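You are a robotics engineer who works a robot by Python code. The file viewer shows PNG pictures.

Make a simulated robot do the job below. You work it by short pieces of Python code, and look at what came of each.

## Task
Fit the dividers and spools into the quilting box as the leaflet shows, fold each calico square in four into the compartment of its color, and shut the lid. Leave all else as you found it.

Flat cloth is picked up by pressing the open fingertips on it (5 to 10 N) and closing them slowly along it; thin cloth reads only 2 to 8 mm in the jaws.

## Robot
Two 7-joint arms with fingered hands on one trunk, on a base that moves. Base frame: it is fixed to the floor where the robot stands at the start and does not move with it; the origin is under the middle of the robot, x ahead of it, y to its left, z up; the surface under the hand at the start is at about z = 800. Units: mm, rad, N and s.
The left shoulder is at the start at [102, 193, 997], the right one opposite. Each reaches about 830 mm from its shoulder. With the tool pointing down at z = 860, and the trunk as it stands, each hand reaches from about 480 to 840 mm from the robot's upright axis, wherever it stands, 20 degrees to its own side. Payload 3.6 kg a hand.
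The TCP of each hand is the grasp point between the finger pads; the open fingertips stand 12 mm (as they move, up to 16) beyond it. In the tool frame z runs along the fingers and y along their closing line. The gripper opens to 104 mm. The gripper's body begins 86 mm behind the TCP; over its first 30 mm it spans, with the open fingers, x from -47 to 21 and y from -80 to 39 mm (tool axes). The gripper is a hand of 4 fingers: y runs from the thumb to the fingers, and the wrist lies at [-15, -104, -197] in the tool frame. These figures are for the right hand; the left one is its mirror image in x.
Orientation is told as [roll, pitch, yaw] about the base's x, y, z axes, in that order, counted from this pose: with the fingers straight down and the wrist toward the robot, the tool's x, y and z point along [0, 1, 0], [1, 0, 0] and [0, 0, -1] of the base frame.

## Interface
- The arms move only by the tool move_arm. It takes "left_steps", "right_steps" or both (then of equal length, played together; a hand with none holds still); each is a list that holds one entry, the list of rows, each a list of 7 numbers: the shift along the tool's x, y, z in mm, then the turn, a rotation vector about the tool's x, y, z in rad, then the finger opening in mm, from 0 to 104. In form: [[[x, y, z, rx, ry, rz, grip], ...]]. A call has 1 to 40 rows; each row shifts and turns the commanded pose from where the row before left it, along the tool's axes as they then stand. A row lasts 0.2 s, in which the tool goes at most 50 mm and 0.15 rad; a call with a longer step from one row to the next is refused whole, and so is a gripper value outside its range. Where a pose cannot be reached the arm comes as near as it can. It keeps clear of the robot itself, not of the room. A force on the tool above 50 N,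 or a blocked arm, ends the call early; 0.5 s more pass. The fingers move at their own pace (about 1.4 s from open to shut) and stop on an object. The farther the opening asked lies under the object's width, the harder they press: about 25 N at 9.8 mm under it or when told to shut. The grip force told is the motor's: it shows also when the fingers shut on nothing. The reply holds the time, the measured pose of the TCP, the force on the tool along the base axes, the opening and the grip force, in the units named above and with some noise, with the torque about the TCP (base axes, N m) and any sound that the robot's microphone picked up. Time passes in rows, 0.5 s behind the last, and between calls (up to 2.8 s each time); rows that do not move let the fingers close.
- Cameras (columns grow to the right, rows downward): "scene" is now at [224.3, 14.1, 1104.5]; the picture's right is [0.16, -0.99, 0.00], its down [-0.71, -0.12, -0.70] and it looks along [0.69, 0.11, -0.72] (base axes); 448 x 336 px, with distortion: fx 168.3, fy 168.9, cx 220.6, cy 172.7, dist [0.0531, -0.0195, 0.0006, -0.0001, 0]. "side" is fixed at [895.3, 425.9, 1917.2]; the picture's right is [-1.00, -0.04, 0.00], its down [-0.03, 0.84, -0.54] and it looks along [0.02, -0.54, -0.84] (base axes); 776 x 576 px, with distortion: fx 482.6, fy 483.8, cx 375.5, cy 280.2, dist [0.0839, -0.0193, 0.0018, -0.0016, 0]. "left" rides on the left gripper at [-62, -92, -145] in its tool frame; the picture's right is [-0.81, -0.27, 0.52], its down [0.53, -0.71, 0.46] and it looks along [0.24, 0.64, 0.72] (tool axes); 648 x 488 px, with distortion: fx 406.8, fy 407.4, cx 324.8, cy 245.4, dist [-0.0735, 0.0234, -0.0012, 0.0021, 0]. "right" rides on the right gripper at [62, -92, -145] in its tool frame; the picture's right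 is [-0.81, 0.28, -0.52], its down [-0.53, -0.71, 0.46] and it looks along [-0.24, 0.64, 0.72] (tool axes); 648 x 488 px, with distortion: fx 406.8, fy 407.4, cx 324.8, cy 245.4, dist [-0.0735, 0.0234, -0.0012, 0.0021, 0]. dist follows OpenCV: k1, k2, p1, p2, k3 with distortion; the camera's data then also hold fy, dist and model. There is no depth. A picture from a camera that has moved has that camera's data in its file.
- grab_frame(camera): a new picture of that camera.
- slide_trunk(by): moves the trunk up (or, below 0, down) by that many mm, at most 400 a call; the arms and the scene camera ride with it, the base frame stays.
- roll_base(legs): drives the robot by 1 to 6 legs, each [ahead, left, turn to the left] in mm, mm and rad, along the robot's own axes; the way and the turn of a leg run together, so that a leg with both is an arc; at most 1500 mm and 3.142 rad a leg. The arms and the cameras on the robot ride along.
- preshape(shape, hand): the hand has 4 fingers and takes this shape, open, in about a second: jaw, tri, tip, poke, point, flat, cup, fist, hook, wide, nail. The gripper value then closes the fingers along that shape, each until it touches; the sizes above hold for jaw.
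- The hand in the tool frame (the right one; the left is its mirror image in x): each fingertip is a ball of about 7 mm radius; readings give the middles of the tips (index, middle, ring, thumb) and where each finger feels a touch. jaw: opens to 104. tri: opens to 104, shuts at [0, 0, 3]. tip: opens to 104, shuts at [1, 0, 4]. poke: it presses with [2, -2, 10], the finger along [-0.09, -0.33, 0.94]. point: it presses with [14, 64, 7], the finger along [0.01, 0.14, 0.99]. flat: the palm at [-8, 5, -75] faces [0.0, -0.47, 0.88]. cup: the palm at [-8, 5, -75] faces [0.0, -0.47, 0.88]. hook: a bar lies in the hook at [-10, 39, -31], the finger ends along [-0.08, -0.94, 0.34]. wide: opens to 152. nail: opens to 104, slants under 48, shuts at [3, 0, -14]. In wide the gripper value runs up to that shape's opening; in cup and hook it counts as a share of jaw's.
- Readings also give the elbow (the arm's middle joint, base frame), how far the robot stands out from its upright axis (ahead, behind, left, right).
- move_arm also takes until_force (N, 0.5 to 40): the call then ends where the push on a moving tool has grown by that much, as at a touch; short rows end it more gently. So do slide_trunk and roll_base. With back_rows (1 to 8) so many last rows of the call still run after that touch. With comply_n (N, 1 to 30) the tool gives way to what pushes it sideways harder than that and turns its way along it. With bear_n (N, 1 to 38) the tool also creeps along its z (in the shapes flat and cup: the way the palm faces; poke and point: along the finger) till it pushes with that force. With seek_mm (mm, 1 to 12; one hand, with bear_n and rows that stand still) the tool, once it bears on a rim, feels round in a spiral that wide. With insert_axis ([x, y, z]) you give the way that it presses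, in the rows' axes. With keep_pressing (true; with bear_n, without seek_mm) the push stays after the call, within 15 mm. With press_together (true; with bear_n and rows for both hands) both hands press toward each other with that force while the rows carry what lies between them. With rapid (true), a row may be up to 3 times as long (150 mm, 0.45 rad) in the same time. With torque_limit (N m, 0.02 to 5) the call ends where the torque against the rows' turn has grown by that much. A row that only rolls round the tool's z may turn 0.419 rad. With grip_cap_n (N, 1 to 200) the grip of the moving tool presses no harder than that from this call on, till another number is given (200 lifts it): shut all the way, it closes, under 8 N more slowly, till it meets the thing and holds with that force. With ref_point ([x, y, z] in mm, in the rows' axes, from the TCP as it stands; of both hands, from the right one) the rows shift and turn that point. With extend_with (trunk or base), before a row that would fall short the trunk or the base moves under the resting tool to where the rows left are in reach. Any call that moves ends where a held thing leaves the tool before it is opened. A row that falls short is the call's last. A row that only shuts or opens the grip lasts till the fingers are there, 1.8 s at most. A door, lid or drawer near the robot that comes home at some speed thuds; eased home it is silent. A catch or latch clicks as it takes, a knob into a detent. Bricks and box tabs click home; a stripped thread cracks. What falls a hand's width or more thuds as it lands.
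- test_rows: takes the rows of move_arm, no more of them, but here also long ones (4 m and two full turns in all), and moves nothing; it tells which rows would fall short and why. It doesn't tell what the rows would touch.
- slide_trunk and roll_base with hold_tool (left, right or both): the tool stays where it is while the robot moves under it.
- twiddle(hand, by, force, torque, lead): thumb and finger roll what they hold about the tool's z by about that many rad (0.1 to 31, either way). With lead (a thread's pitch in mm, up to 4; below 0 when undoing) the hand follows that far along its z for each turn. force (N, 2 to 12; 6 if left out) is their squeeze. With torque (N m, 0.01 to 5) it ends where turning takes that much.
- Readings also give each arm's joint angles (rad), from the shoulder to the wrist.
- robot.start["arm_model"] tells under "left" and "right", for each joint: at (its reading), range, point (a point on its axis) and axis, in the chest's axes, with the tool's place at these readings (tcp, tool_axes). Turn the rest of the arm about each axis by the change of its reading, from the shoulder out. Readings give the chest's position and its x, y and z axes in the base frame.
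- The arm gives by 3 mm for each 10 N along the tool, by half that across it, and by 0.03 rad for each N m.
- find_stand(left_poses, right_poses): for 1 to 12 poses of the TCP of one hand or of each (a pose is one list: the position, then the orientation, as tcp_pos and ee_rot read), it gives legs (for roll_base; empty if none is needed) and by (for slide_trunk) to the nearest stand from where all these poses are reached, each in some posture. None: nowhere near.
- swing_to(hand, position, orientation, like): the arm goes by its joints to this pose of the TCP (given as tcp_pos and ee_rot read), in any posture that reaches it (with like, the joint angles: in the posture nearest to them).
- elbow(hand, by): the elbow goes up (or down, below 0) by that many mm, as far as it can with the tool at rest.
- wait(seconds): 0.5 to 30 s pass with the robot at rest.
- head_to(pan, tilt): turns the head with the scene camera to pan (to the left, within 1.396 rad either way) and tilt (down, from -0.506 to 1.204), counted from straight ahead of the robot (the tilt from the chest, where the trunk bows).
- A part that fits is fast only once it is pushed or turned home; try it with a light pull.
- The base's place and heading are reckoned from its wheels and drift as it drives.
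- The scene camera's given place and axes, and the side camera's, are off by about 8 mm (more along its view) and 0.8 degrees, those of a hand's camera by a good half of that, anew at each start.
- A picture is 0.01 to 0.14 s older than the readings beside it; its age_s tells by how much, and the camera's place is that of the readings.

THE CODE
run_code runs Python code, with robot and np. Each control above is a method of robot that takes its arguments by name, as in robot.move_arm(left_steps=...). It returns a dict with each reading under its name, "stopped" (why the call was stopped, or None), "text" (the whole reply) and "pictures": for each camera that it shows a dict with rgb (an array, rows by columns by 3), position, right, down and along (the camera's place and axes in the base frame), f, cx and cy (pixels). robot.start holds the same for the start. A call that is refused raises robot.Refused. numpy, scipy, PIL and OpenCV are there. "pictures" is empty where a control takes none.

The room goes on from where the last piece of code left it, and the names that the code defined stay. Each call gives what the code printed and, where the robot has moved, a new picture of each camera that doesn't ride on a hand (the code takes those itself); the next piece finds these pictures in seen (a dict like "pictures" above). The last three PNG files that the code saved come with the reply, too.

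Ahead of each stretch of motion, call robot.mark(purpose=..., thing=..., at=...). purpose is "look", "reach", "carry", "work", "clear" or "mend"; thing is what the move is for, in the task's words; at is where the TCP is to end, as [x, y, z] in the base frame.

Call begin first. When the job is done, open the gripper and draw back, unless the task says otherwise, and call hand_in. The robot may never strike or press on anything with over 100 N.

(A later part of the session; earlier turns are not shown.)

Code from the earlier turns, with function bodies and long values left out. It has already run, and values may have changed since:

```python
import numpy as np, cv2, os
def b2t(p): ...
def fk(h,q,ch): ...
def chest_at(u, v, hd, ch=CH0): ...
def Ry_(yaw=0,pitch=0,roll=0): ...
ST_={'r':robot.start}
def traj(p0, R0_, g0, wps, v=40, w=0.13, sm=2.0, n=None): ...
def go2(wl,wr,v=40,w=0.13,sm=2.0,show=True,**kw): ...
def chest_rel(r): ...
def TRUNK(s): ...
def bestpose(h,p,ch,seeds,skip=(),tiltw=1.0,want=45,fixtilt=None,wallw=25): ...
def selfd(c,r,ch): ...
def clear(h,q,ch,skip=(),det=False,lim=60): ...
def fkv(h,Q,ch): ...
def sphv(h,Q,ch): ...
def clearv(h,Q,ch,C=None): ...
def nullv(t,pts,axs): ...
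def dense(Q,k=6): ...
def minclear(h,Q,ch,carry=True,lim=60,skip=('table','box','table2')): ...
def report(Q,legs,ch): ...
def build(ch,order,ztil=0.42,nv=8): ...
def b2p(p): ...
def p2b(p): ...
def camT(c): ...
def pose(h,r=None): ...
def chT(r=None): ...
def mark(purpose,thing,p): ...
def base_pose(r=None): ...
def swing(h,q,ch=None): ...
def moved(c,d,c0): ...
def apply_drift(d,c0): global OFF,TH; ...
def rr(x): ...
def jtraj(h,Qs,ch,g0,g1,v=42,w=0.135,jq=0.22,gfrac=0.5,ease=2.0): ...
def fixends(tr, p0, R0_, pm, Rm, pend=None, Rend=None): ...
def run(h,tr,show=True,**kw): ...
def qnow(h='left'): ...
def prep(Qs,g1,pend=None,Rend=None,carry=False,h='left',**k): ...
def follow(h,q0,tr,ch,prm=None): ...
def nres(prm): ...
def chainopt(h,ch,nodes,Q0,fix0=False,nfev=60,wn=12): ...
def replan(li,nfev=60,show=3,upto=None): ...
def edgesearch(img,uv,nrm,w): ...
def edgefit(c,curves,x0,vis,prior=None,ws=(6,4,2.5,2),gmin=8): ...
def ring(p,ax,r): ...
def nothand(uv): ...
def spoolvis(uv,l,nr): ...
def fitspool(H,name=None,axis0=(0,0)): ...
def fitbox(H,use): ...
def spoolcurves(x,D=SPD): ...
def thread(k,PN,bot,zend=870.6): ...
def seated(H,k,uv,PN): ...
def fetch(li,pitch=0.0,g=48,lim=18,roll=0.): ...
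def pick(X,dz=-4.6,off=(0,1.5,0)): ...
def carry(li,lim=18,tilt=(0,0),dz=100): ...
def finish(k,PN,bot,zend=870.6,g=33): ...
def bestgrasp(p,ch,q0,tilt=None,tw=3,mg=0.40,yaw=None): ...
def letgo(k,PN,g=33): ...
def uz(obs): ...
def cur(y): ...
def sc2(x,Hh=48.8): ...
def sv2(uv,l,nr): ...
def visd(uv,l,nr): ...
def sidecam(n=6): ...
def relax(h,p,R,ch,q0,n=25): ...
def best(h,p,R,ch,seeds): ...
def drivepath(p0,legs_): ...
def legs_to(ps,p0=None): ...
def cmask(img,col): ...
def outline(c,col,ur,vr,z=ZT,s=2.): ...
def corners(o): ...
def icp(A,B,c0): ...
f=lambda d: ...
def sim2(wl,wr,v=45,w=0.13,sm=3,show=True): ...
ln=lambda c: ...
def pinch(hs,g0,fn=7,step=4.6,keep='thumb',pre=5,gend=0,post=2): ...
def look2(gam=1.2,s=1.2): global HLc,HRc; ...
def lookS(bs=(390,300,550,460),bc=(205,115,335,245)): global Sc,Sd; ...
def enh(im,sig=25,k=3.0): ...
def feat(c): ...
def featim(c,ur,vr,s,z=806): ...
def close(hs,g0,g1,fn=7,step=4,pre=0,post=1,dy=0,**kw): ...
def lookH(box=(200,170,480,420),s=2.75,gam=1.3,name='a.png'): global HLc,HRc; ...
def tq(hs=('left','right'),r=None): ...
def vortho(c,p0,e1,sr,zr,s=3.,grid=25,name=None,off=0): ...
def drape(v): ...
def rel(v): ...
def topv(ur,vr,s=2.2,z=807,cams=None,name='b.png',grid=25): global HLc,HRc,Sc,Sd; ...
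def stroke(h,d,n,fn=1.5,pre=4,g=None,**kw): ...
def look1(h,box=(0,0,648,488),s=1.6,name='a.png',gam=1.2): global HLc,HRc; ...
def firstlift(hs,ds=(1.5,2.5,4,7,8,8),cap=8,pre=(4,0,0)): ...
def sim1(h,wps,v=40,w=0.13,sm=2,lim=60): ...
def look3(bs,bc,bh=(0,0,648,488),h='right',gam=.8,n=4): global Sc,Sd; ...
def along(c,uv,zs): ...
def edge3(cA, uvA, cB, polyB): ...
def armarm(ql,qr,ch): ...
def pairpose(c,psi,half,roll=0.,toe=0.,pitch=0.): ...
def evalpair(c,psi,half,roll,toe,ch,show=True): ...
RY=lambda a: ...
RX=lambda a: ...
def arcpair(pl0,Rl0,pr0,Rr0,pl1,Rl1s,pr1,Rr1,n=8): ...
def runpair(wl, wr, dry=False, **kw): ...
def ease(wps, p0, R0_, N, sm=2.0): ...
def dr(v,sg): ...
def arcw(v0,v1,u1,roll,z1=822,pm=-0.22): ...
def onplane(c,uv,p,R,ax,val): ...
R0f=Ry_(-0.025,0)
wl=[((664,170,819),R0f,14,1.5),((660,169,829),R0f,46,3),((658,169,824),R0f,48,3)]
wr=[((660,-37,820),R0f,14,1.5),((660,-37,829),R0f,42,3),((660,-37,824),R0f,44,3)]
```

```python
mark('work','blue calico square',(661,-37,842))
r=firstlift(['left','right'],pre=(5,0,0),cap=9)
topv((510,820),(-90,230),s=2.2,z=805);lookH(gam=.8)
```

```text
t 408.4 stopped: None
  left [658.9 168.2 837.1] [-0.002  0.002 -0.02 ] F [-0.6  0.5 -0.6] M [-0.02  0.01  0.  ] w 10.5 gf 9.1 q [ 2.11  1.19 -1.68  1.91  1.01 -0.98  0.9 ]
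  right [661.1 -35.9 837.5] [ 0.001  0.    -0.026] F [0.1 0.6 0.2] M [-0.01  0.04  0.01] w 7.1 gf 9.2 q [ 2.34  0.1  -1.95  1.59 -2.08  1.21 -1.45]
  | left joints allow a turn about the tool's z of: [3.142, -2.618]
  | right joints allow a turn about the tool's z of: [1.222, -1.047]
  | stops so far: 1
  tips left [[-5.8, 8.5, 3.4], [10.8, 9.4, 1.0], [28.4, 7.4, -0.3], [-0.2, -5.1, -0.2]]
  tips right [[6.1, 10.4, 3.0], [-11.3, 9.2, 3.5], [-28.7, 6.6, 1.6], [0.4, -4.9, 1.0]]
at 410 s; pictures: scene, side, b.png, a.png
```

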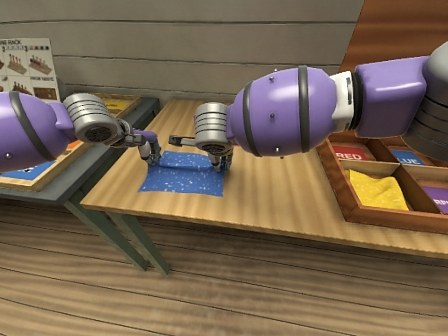

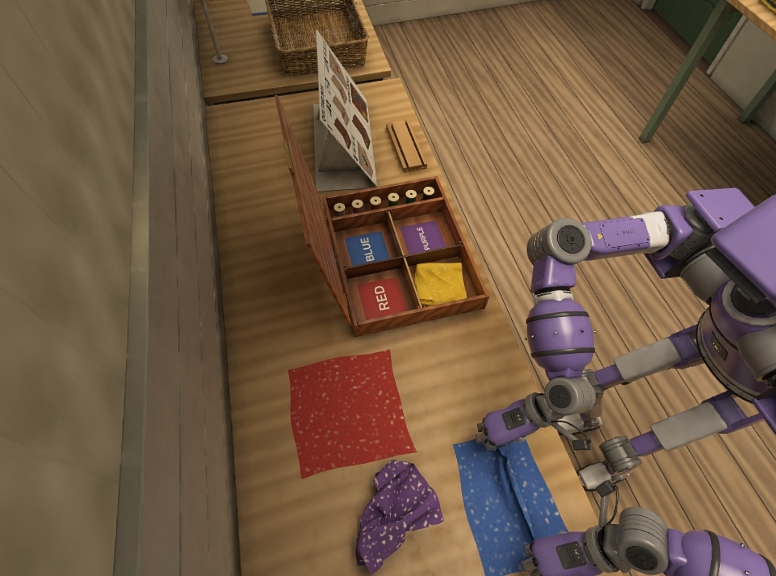

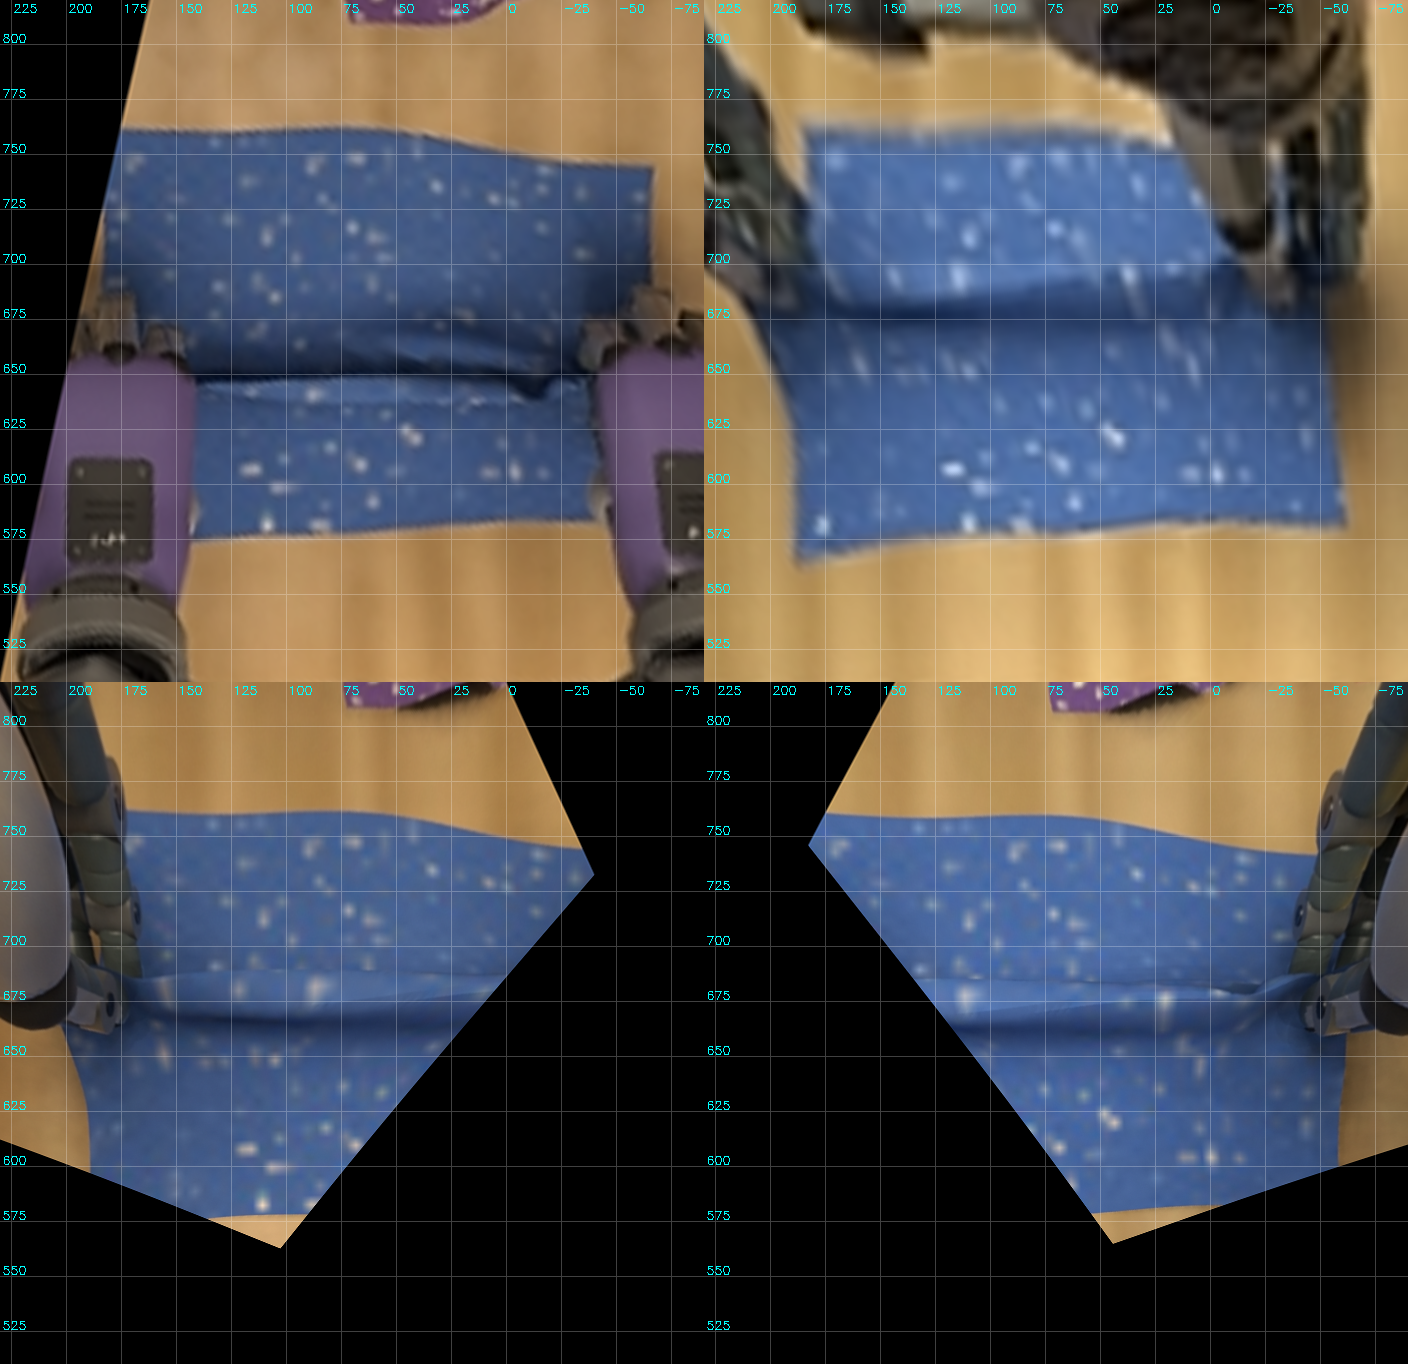

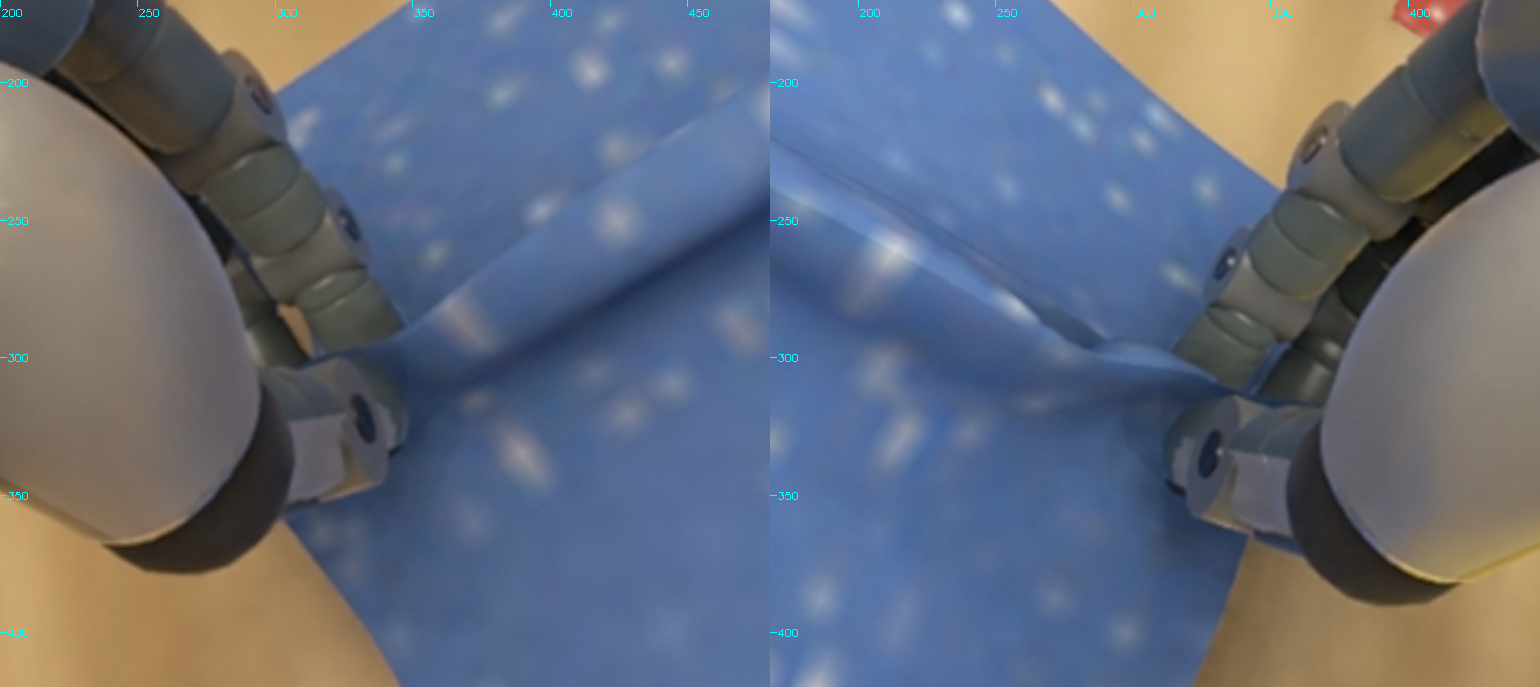

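```python
wl=[((660,168,900),R0f,0,16),((680,130,950),Ry_(0,0),0,24),((755,-97,950),Ry_(0,0,-0.05),0,32)]
wr=[((661,-37,900),R0f,0,16),((680,-75,950),Ry_(0,0),0,24),((755,-302,950),Ry_(0,0,0.05),0,32)]
o=sim2(wl,wr,v=32,sm=3)
```

```text
left 18 rows {'marg': 0.6} err 0.0 [ 2.29  0.36 -1.58  1.38  1.14 -1.27  1.11]
right 18 rows {'marg': 0.46} err 0.0 [ 2.47  0.73 -1.86  1.49 -1.78  1.02 -2.27]
arm-arm 24 ['every row is in reach', 'left fingertips at the last pose, as now bent (base frame): [[748.0, 98.0, 948.0], [743.0, 114.0, 948.0], [736.0, 130.0, 949.0], [733.0, 100.0, 951.0]]', 'right fingertips at the last pose, as now bent (base frame): [[805.0, -89.0, 947.0], [810.0, -104.0, 947.0], [811.0, -122.0, 949.0], [792.0, -97.0, 950.0]]']
at 410 s; pictures: scene, side
```

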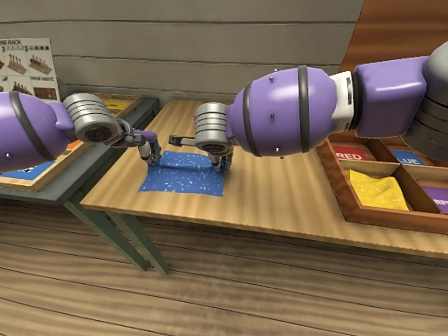

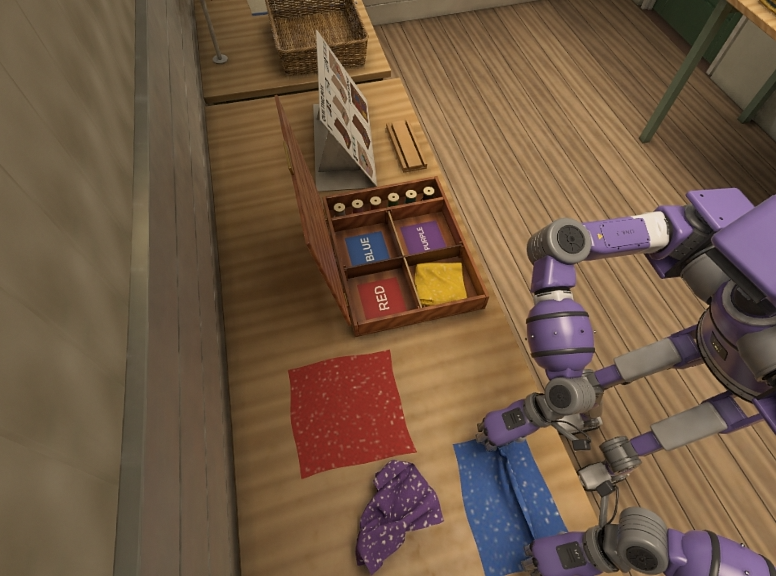

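```python
wl=[((660,168,900),R0f,0,16),((680,130,950),Ry_(0,0),0,24),((755,-97,950),Ry_(0,0,-0.05),0,32)]
wr=[((661,-36,900),R0f,0,16),((680,-74,950),Ry_(0,0),0,24),((755,-301,950),Ry_(0,0,0.05),0,32)]
mark('carry','blue calico square',(755,-301,950))
r=go2(wl,wr,v=32,sm=3)
look2(gam=.8);lookS((380,280,540,440),(200,90,340,220))
```

```text
t 413.8 stopped: None
  left [752.9 -96.8 950.7] [-0.048 -0.003 -0.004] F [-0.8 -0.7 -0.4] M [ 0.   -0.02  0.01] w 7.0 gf 9.1 q [ 2.29  0.37 -1.58  1.4   1.14 -1.27  1.12]
  right [ 755.4 -302.5  949.4] [ 0.048 -0.001  0.005] F [-0.1 -0.5  0.7] M [-0.02  0.02  0.03] w 7.2 gf 9.7 q [ 2.47  0.73 -1.85  1.5  -1.78  1.02 -2.28]
  | left joints allow a turn about the tool's z of: [1.571, -1.222]
  | right joints allow a turn about the tool's z of: [1.745, -0.349]
  | stops so far: 1
at 414 s; pictures: scene, side, a.png, b.png
```

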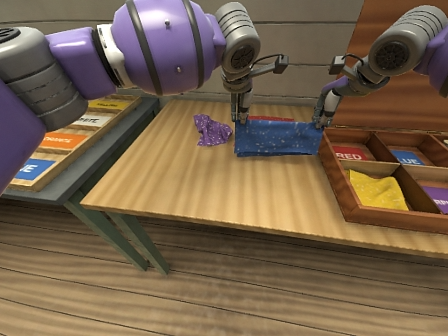

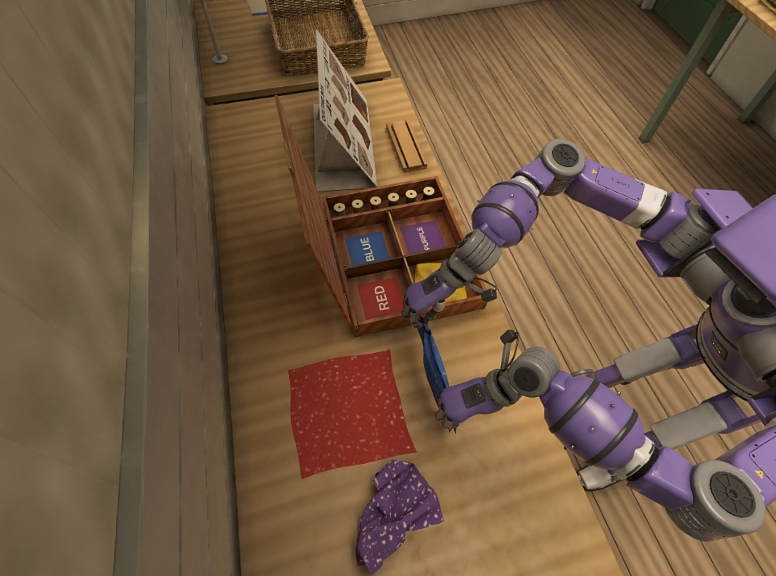

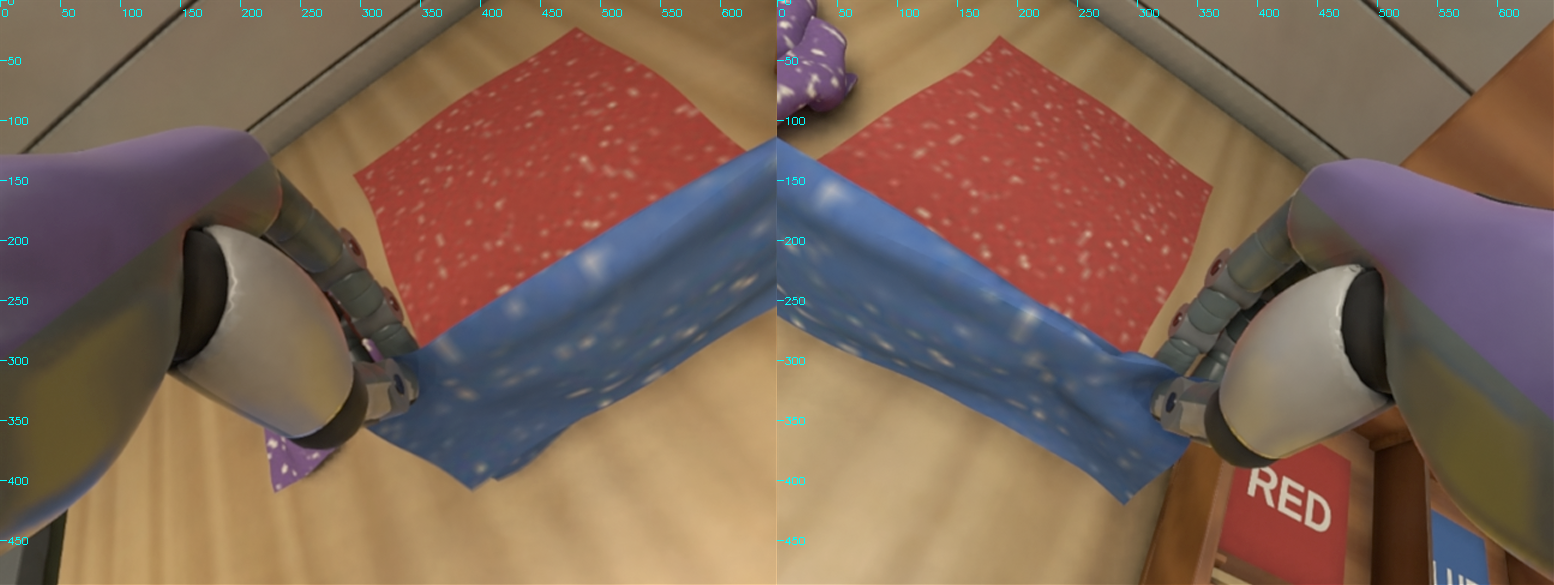

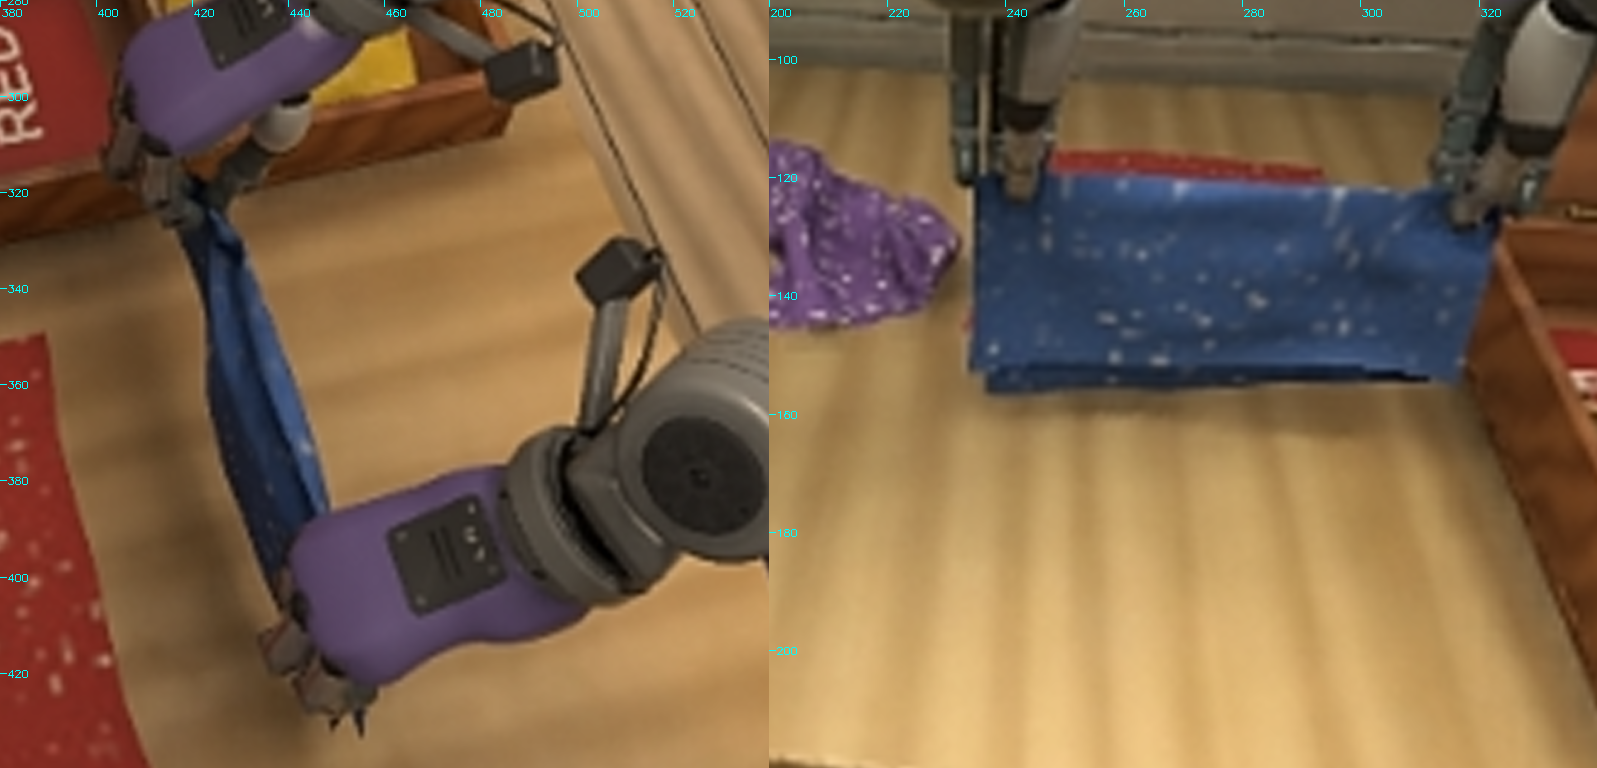

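```python
def drp(v,roll,us=(738,700,650,612,594),zs=(930,903,868,838,823),pm=-0.15):
    return [((u,v,z),Ry_(0,pm*(i+1)/len(us),roll),0,20 if z>850 else 12) for i,(u,z) in enumerate(zip(us,zs))]
wl=drp(-97,-0.05);wr=drp(-301,0.05)
o=sim2(wl,wr,v=25,sm=2)
mark('work','blue calico square',(594,-301,823))
r=go2(wl,wr,v=25,sm=2)
topv((550,750),(-345,-45),s=2.6);lookH(gam=.8)
```

```text
left 15 rows {'table': (46, 14, 1), 'marg': 0.34} err 0.0 [ 2.08  0.54 -1.79  2.17  0.57 -1.48  1.8 ]
right 15 rows {'table': (46, 14, 1), 'box': (26, 14, 1), 'marg': 0.21} err 0.0 [ 2.25  1.1  -2.    2.3  -2.61  1.08 -1.58]
arm-arm 39 ['every row is in reach', 'left fingertips at the last pose, as now bent (base frame): [[594.0, 53.0, 822.0], [588.0, 69.0, 822.0], [580.0, 85.0, 822.0], [579.0, 56.0, 821.0]]', 'right fingertips at the last pose, as now bent (base frame): [[651.0, -133.0, 822.0], [655.0, -148.0, 822.0], [656.0, -166.0, 824.0], [637.0, -141.0, 822.0]]']
t 417.7 stopped: None
  left [591.2 -96.6 823.6] [-0.048 -0.151 -0.001] F [ 0.  -0.3 -0.3] M [-0.01  0.01  0.01] w 7.0 gf 9.2 q [ 2.07  0.54 -1.78  2.18  0.56 -1.48  1.79]
  right [ 594.  -302.9  825.4] [ 0.049 -0.149  0.003] F [-0.6  0.2  0.3] M [ 0.02 -0.05 -0.02] w 7.2 gf 8.6 q [ 2.24  1.11 -1.99  2.3  -2.6   1.08 -1.6 ]
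  | left joints allow a turn about the tool's z of: [1.222, -1.396]
  | right joints allow a turn about the tool's z of: [5.236, -0.698]
  | stops so far: 1
at 418 s; pictures: scene, side, b.png, a.png
```

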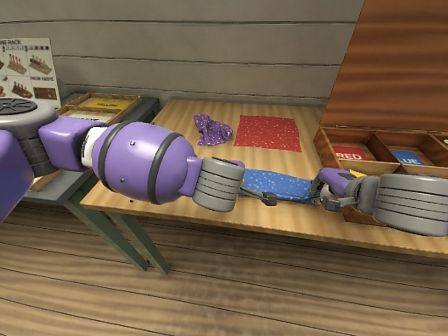

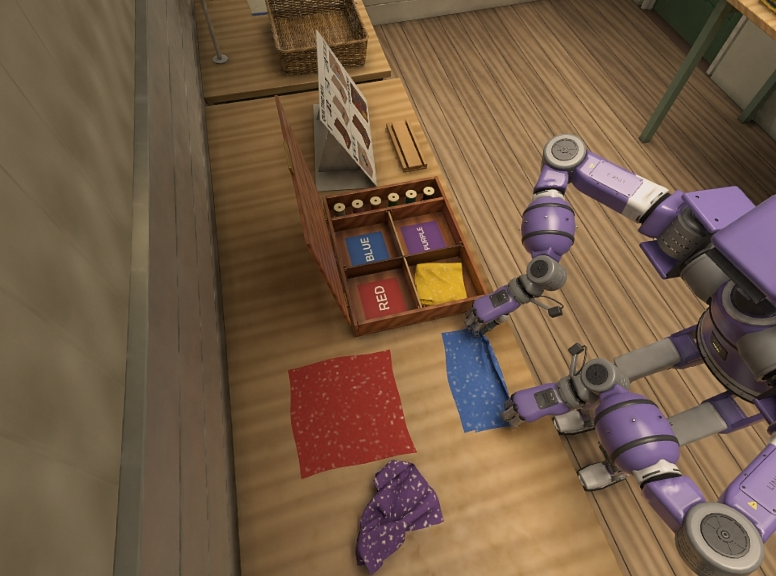

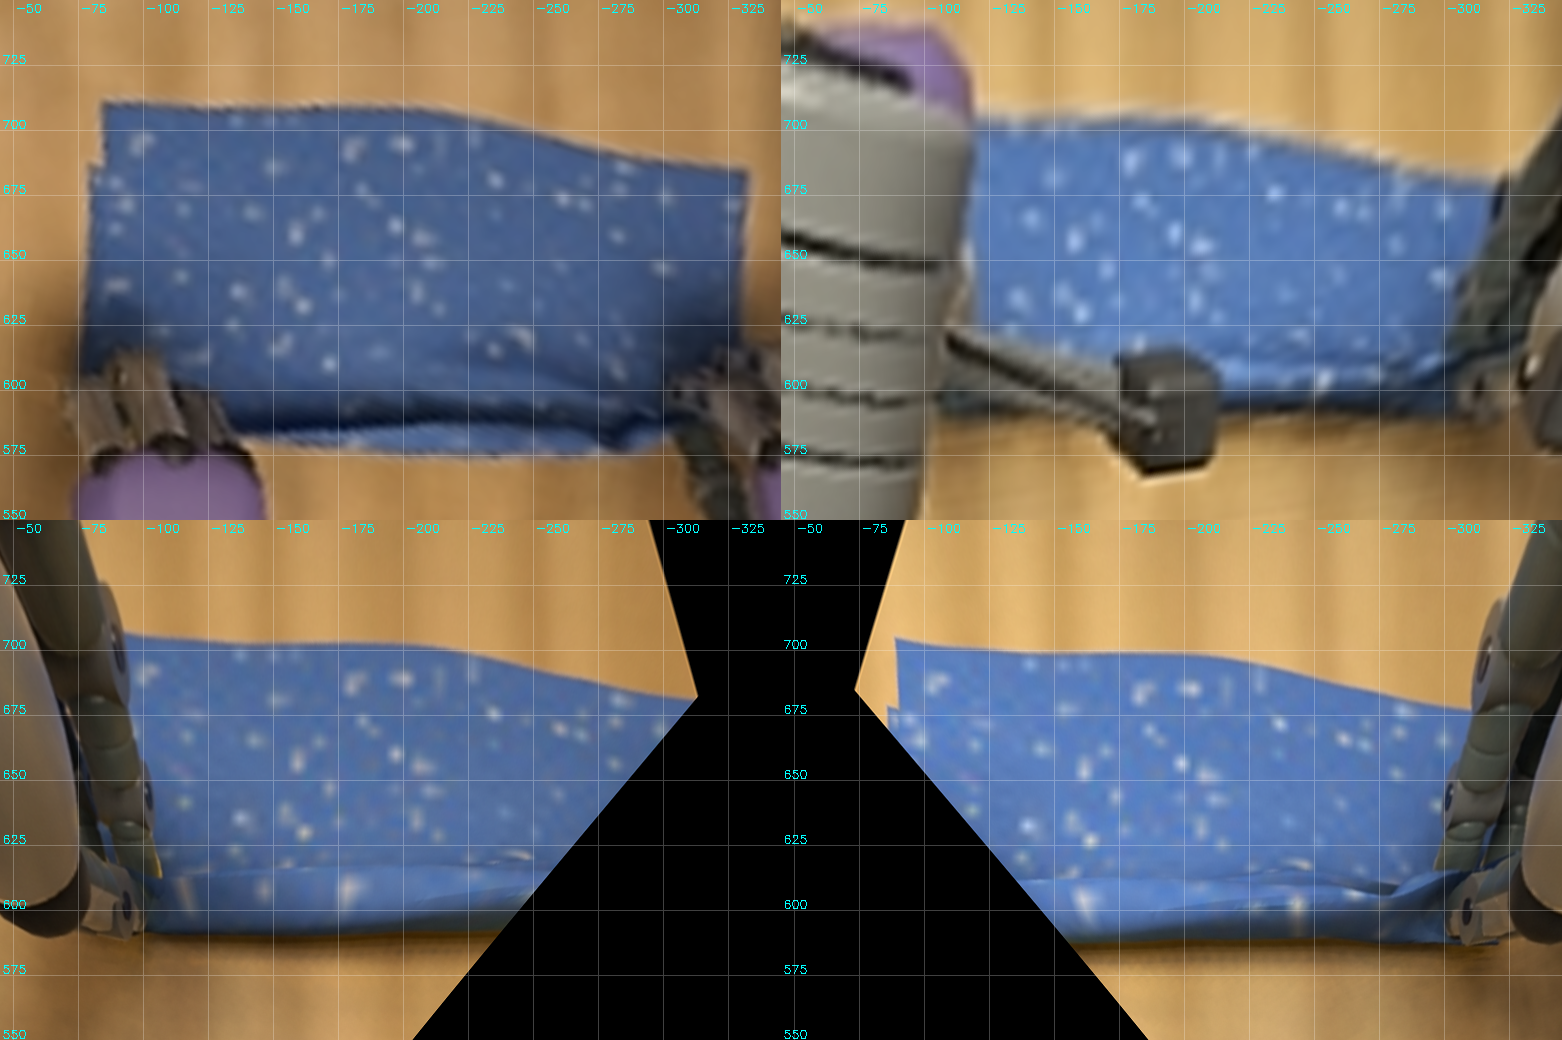

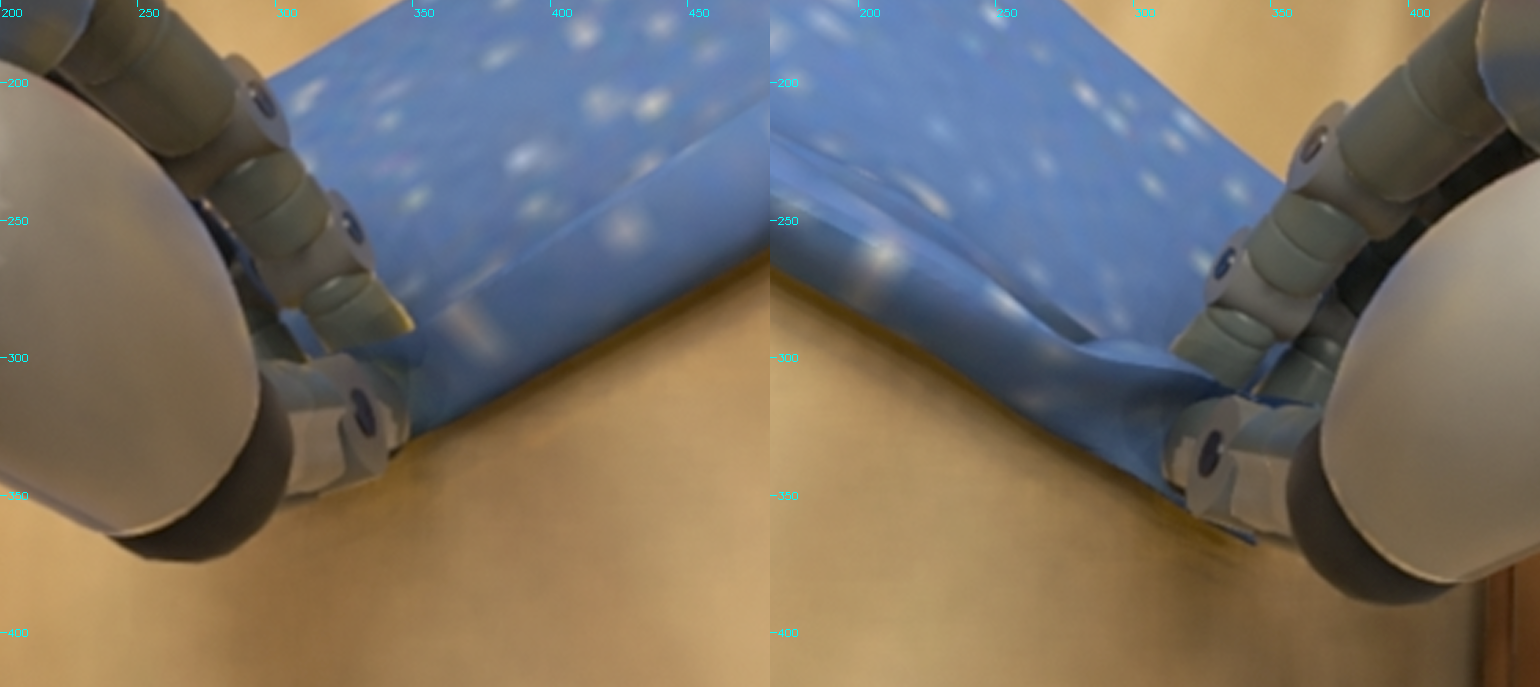

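```python
def relw(u,v,roll,z=822): return [((u-2,v,z),None,14,1.0),((u-14,v,z),None,30,4),((u-26,v,z+3),None,34,6),((u-25,v,866),Ry_(0,-0.08,roll),34,16)]
wl=relw(593,-97,-0.05);wr=relw(594,-301,0.05)
mark('clear','blue calico square',(569,-301,866))
r=go2(wl,wr,v=40,sm=2)
topv((540,740),(-345,-45),s=2.6);look2(gam=.8)
```

```text
t 420.8 stopped: None
  left [565.3 -96.6 866.3] [-0.053 -0.083 -0.003] F [-0.1  0.2  0. ] M [ 0.03 -0.02 -0.03] w 32.9 gf 0.1 q [ 2.17  0.56 -1.7   2.26  0.77 -1.55  1.78]
  right [ 571.4 -302.3  867.6] [ 0.049 -0.078  0.002] F [-0.6 -0.8 -0.6] M [-0.03  0.01 -0.02] w 34.0 gf 0.1 q [ 2.39  1.15 -1.95  2.38 -2.35  1.16 -1.7 ]
  | left joints allow a turn about the tool's z of: [4.363, -1.396]
  | right joints allow a turn about the tool's z of: [5.236, -0.698]
  | stops so far: 1
at 421 s; pictures: scene, side, b.png, a.png
```

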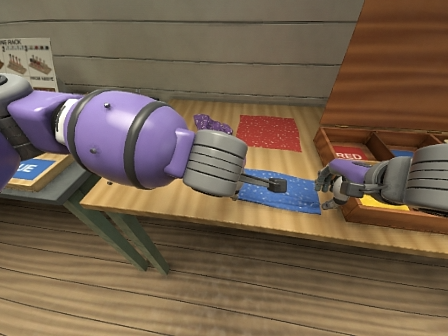

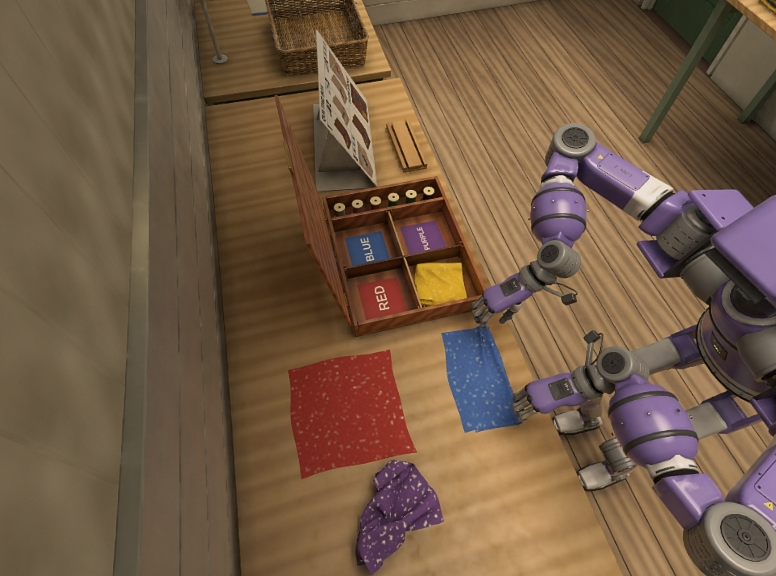

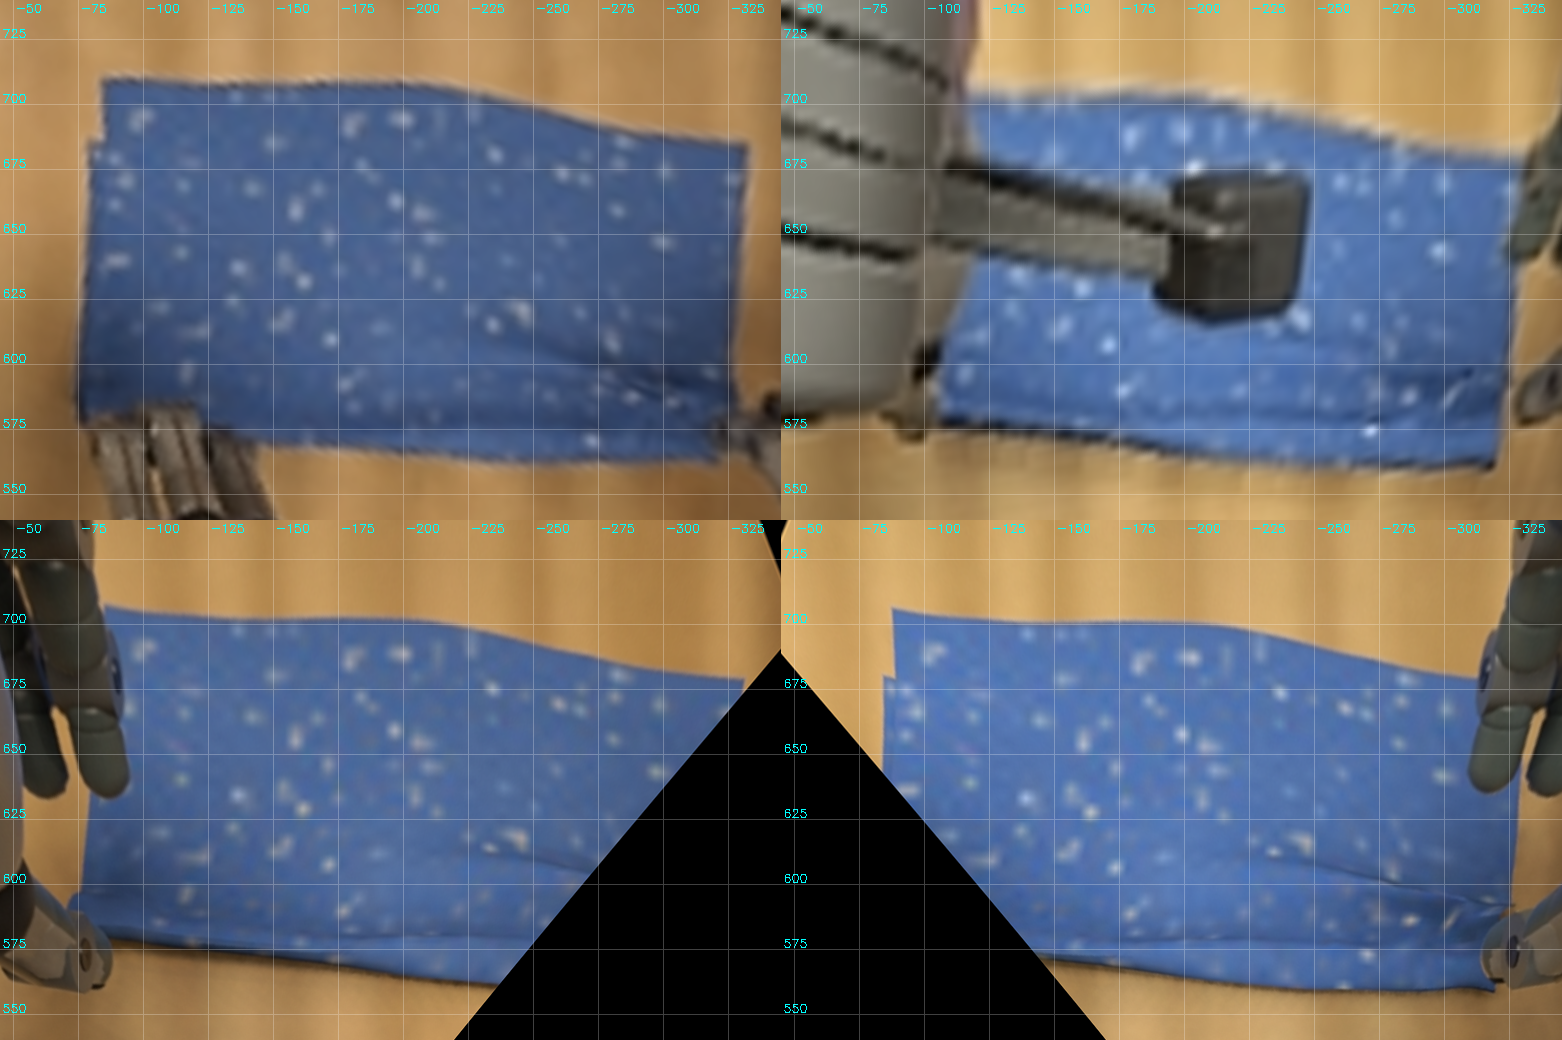

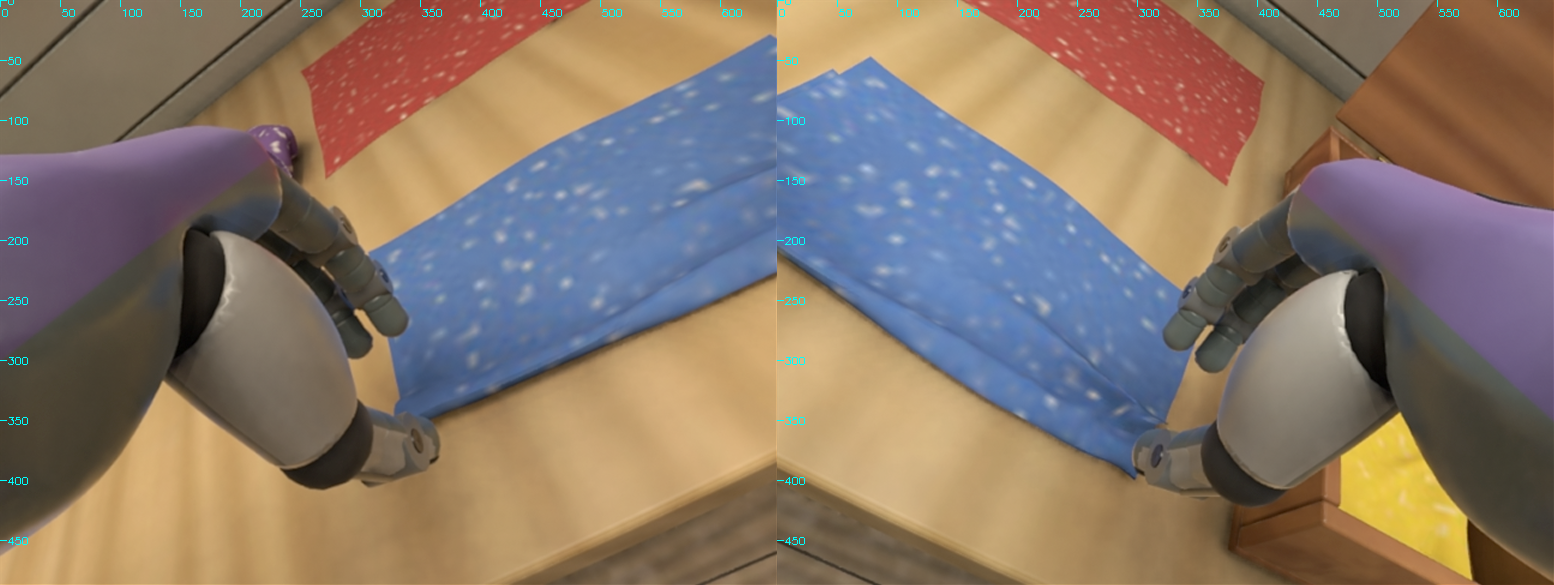

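```python
CR=chest_rel(ST_['r'])
def seq(h,q0,wps,ch,v=40):
    p0,R0_=fk(h,q0,ch)[:2];t_=traj(p0,R0_,0,[(np.array(p,float),R,0) for p,R in wps],v=v,sm=1);t_+=t_[-1:]*2
    Q,e=follow(h,q0,t_,ch);mc=minclear(h,Q,ch,False,40);mc.pop('table',None);mc.pop('box',None);return Q,round(e),mc
ch0=chT()
Qh,e,mc=seq('right',qnow('right'),[((603,-199,830),Ry_(-1.66)),((603,-199,965),Ry_(-1.66))],ch0);print(e,mc,Qh[-1].round(2))
Y=Ry_(-1.6)
for st in [(250,-200,0),(280,-200,0),(280,-250,0),(250,-250,0),(280,-200,-0.2),(250,-250,-0.2),(300,-300,0)]:
    ch=chest_at(*st,ch=CR);print(st)
    Q,e,mc=seq('right',Qh[-1],[((780,-480,950),Y),((780,-550,905),Y),((782,-659,848),Y),((780,-640,930),Y)],ch);print('  blue',e,mc)
    Q,e,mc=seq('right',Q[-1],[((880,-330,900),Ry_(-0.4)),((950,-298,815),Ry_(0)),((1000,-298,950),Ry_(0)),((840,-298,823),Ry_(0,-.15))],ch);print('  red1',e,mc)
    Q,e,mc=seq('right',Q[-1],[((820,-298,870),Ry_(0)),((850,-199,815),Y),((850,-199,965),Y),((780,-385,905),Y),((782,-492,848),Y)],ch);print('  red2',e,mc)
    Q2,e,mc=seq('right',Q[-1],[((700,-400,960),Y),((612,-550,905),Y),((612,-659,848),Y)],ch);print('  purple',e,mc)
```

```text
0 {'marg': 0.13} [ 2.77  0.12 -2.17  1.5  -1.14  1.79 -0.41]
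(250, -200, 0)
  blue 0 {'marg': 0.19}
  red1 0 {'lid': (0, 9, 1), 'marg': 0.26}
  red2 0 {'self': (25, 17, 18), 'marg': 0.07}
  purple 0 {'marg': 0.01}
(280, -200, 0)
  blue 0 {'marg': 0.18}
  red1 0 {'lid': (0, 9, 1), 'marg': 0.19}
  red2 0 {'self': (24, 17, 18), 'marg': 0.13}
  purple 11 {'marg': 0.01}
(280, -250, 0)
  blue 0 {'marg': 0.17}
  red1 0 {'lid': (0, 9, 1), 'marg': 0.19}
  red2 0 {'self': (3, 17, 18), 'marg': 0.03}
  purple 12 {'marg': 0.01}
(250, -250, 0)
  blue 0 {'marg': 0.19}
  red1 0 {'lid': (0, 9, 1), 'marg': 0.24}
  red2 33 {'self': (-2, 17, 18), 'marg': 0.04}
  purple 0 {'marg': 0.05}
(280, -200, -0.2)
  blue 0 {'marg': 0.2}
  red1 0 {'lid': (0, 9, 1), 'marg': 0.33}
  red2 27 {'self': (-9, 18, 18), 'marg': 0.01}
  purple 0 {'marg': 0.14}
(250, -250, -0.2)
  blue 0 {'marg': 0.21}
  red1 18 {'lid': (0, 9, 1), 'marg': 0.12}
  red2 52 {'self': (-13, 18, 18), 'marg': 0.02}
  purple 0 {'marg': 0.2}
(300, -300, 0)
  blue 0 {'marg': 0.14}
  red1 0 {'lid': (0, 9, 1), 'marg': 0.17}
  red2 17 {'self': (-14, 18, 18), 'marg': 0.0}
  purple 19 {'self': (18, 4, 13), 'marg': 0.0}
at 421 s; pictures: none, as the robot has not moved
```

```python
Rf2=Ry_(-1.66,0)
wl=[((600,0,900),Ry_(0,0),34,45),((650,160,910),Ry_(0,0),46,22)]
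wr=[((575,-290,885),Ry_(-0.35,0),40,40),((601,-205,862),Ry_(-1.52,0),60,26),((604,-199.5,840),Rf2,60,16),((604,-199.5,826),Rf2,60,8)]
o=sim2(wl,wr,v=40,sm=2)
```

```text
left 17 rows {'marg': 0.25} err 0.0 [ 2.29  1.2  -1.66  1.97  1.15 -1.14  0.89]
right 17 rows {'table': (48, 16, 1), 'box': (51, 0, 1), 'marg': 0.13} err 0.1 [ 2.47  0.1  -2.2   1.51 -1.35  1.65 -0.25]
arm-arm 39 ['every row is in reach', 'left fingertips at the last pose, as now bent (base frame): [[590.0, 319.0, 906.0], [586.0, 336.0, 906.0], [581.0, 352.0, 910.0], [542.0, 312.0, 907.0]]', 'right fingertips at the last pose, as now bent (base frame): [[634.0, -63.0, 823.0], [617.0, -66.0, 823.0], [600.0, -69.0, 827.0], [618.0, -16.0, 824.0]]']
at 421 s; pictures: scene, side
```

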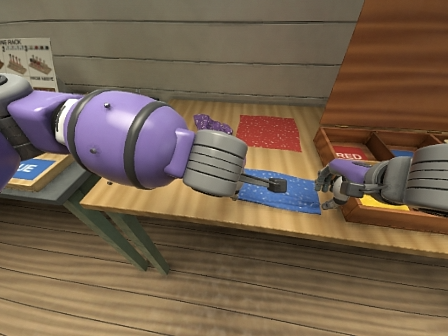

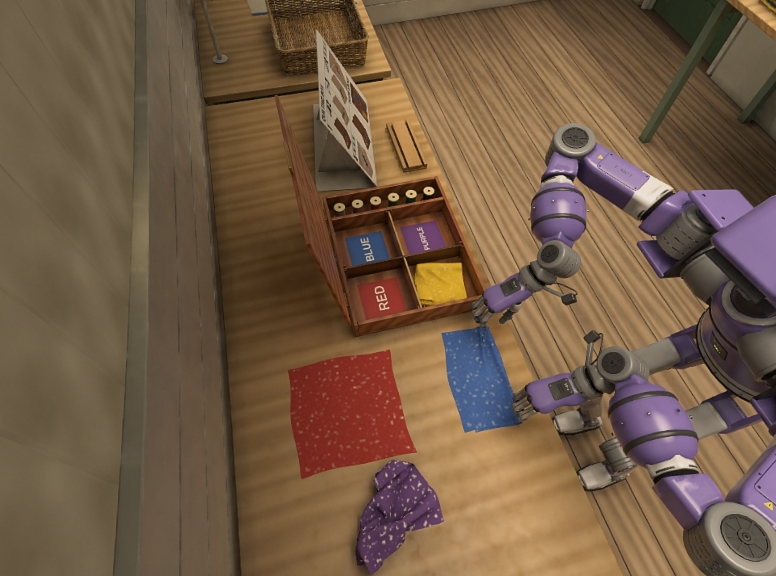

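```python
mark('reach','blue calico square',(604,-199.5,826))
r=go2(wl,wr,v=40,sm=2)
if not r['stopped']:
    mark('work','blue calico square',(604,-199.5,812))
    r=close(['right'],60,16,fn=7,step=4,pre=4,keep_pressing=True,grip_cap_n=8)
look3((400,300,560,460),(205,130,345,240),h='right',gam=0.8)
```

```text
t 424.6 stopped: None
  left [647.3 160.5 910.5] [ 0.001  0.    -0.007] F [ 0.4 -0.6 -0.6] M [-0.   -0.01  0.  ] w 44.3 gf 0.1 q [ 2.27  1.2  -1.64  1.98  1.14 -1.15  0.88]
  right [ 605.3 -200.2  825.7] [ 0.     0.001 -1.659] F [0.1 0.6 0.2] M [-0.01  0.03  0.  ] w 57.8 gf 0.0 q [ 2.36  0.17 -2.06  1.51 -1.47  1.77 -0.24]
  | left joints allow a turn about the tool's z of: [3.316, -2.618]
  | right joints allow a turn about the tool's z of: [3.491, -2.443]
  | stops so far: 1
t 428.7 stopped: None
  right [ 605.1 -202.   811.4] [ 0.001 -0.005 -1.658] F [-0.9 -2.4  7.3] M [-0.11 -0.03  0.01] w 17.2 gf 6.1 q [ 2.33  0.16 -2.07  1.49 -1.5   1.75 -0.23]
  | right joints allow a turn about the tool's z of: [3.491, -2.443]
  | stops so far: 1
  tips right [[6.1, 11.0, 3.5], [-10.7, 14.4, 2.2], [-28.2, 11.8, 1.3], [0.5, -7.5, 0.0]] mean F [0.18, -0.69, 4.56]
at 429 s; pictures: scene, side, b.png, a.png
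```

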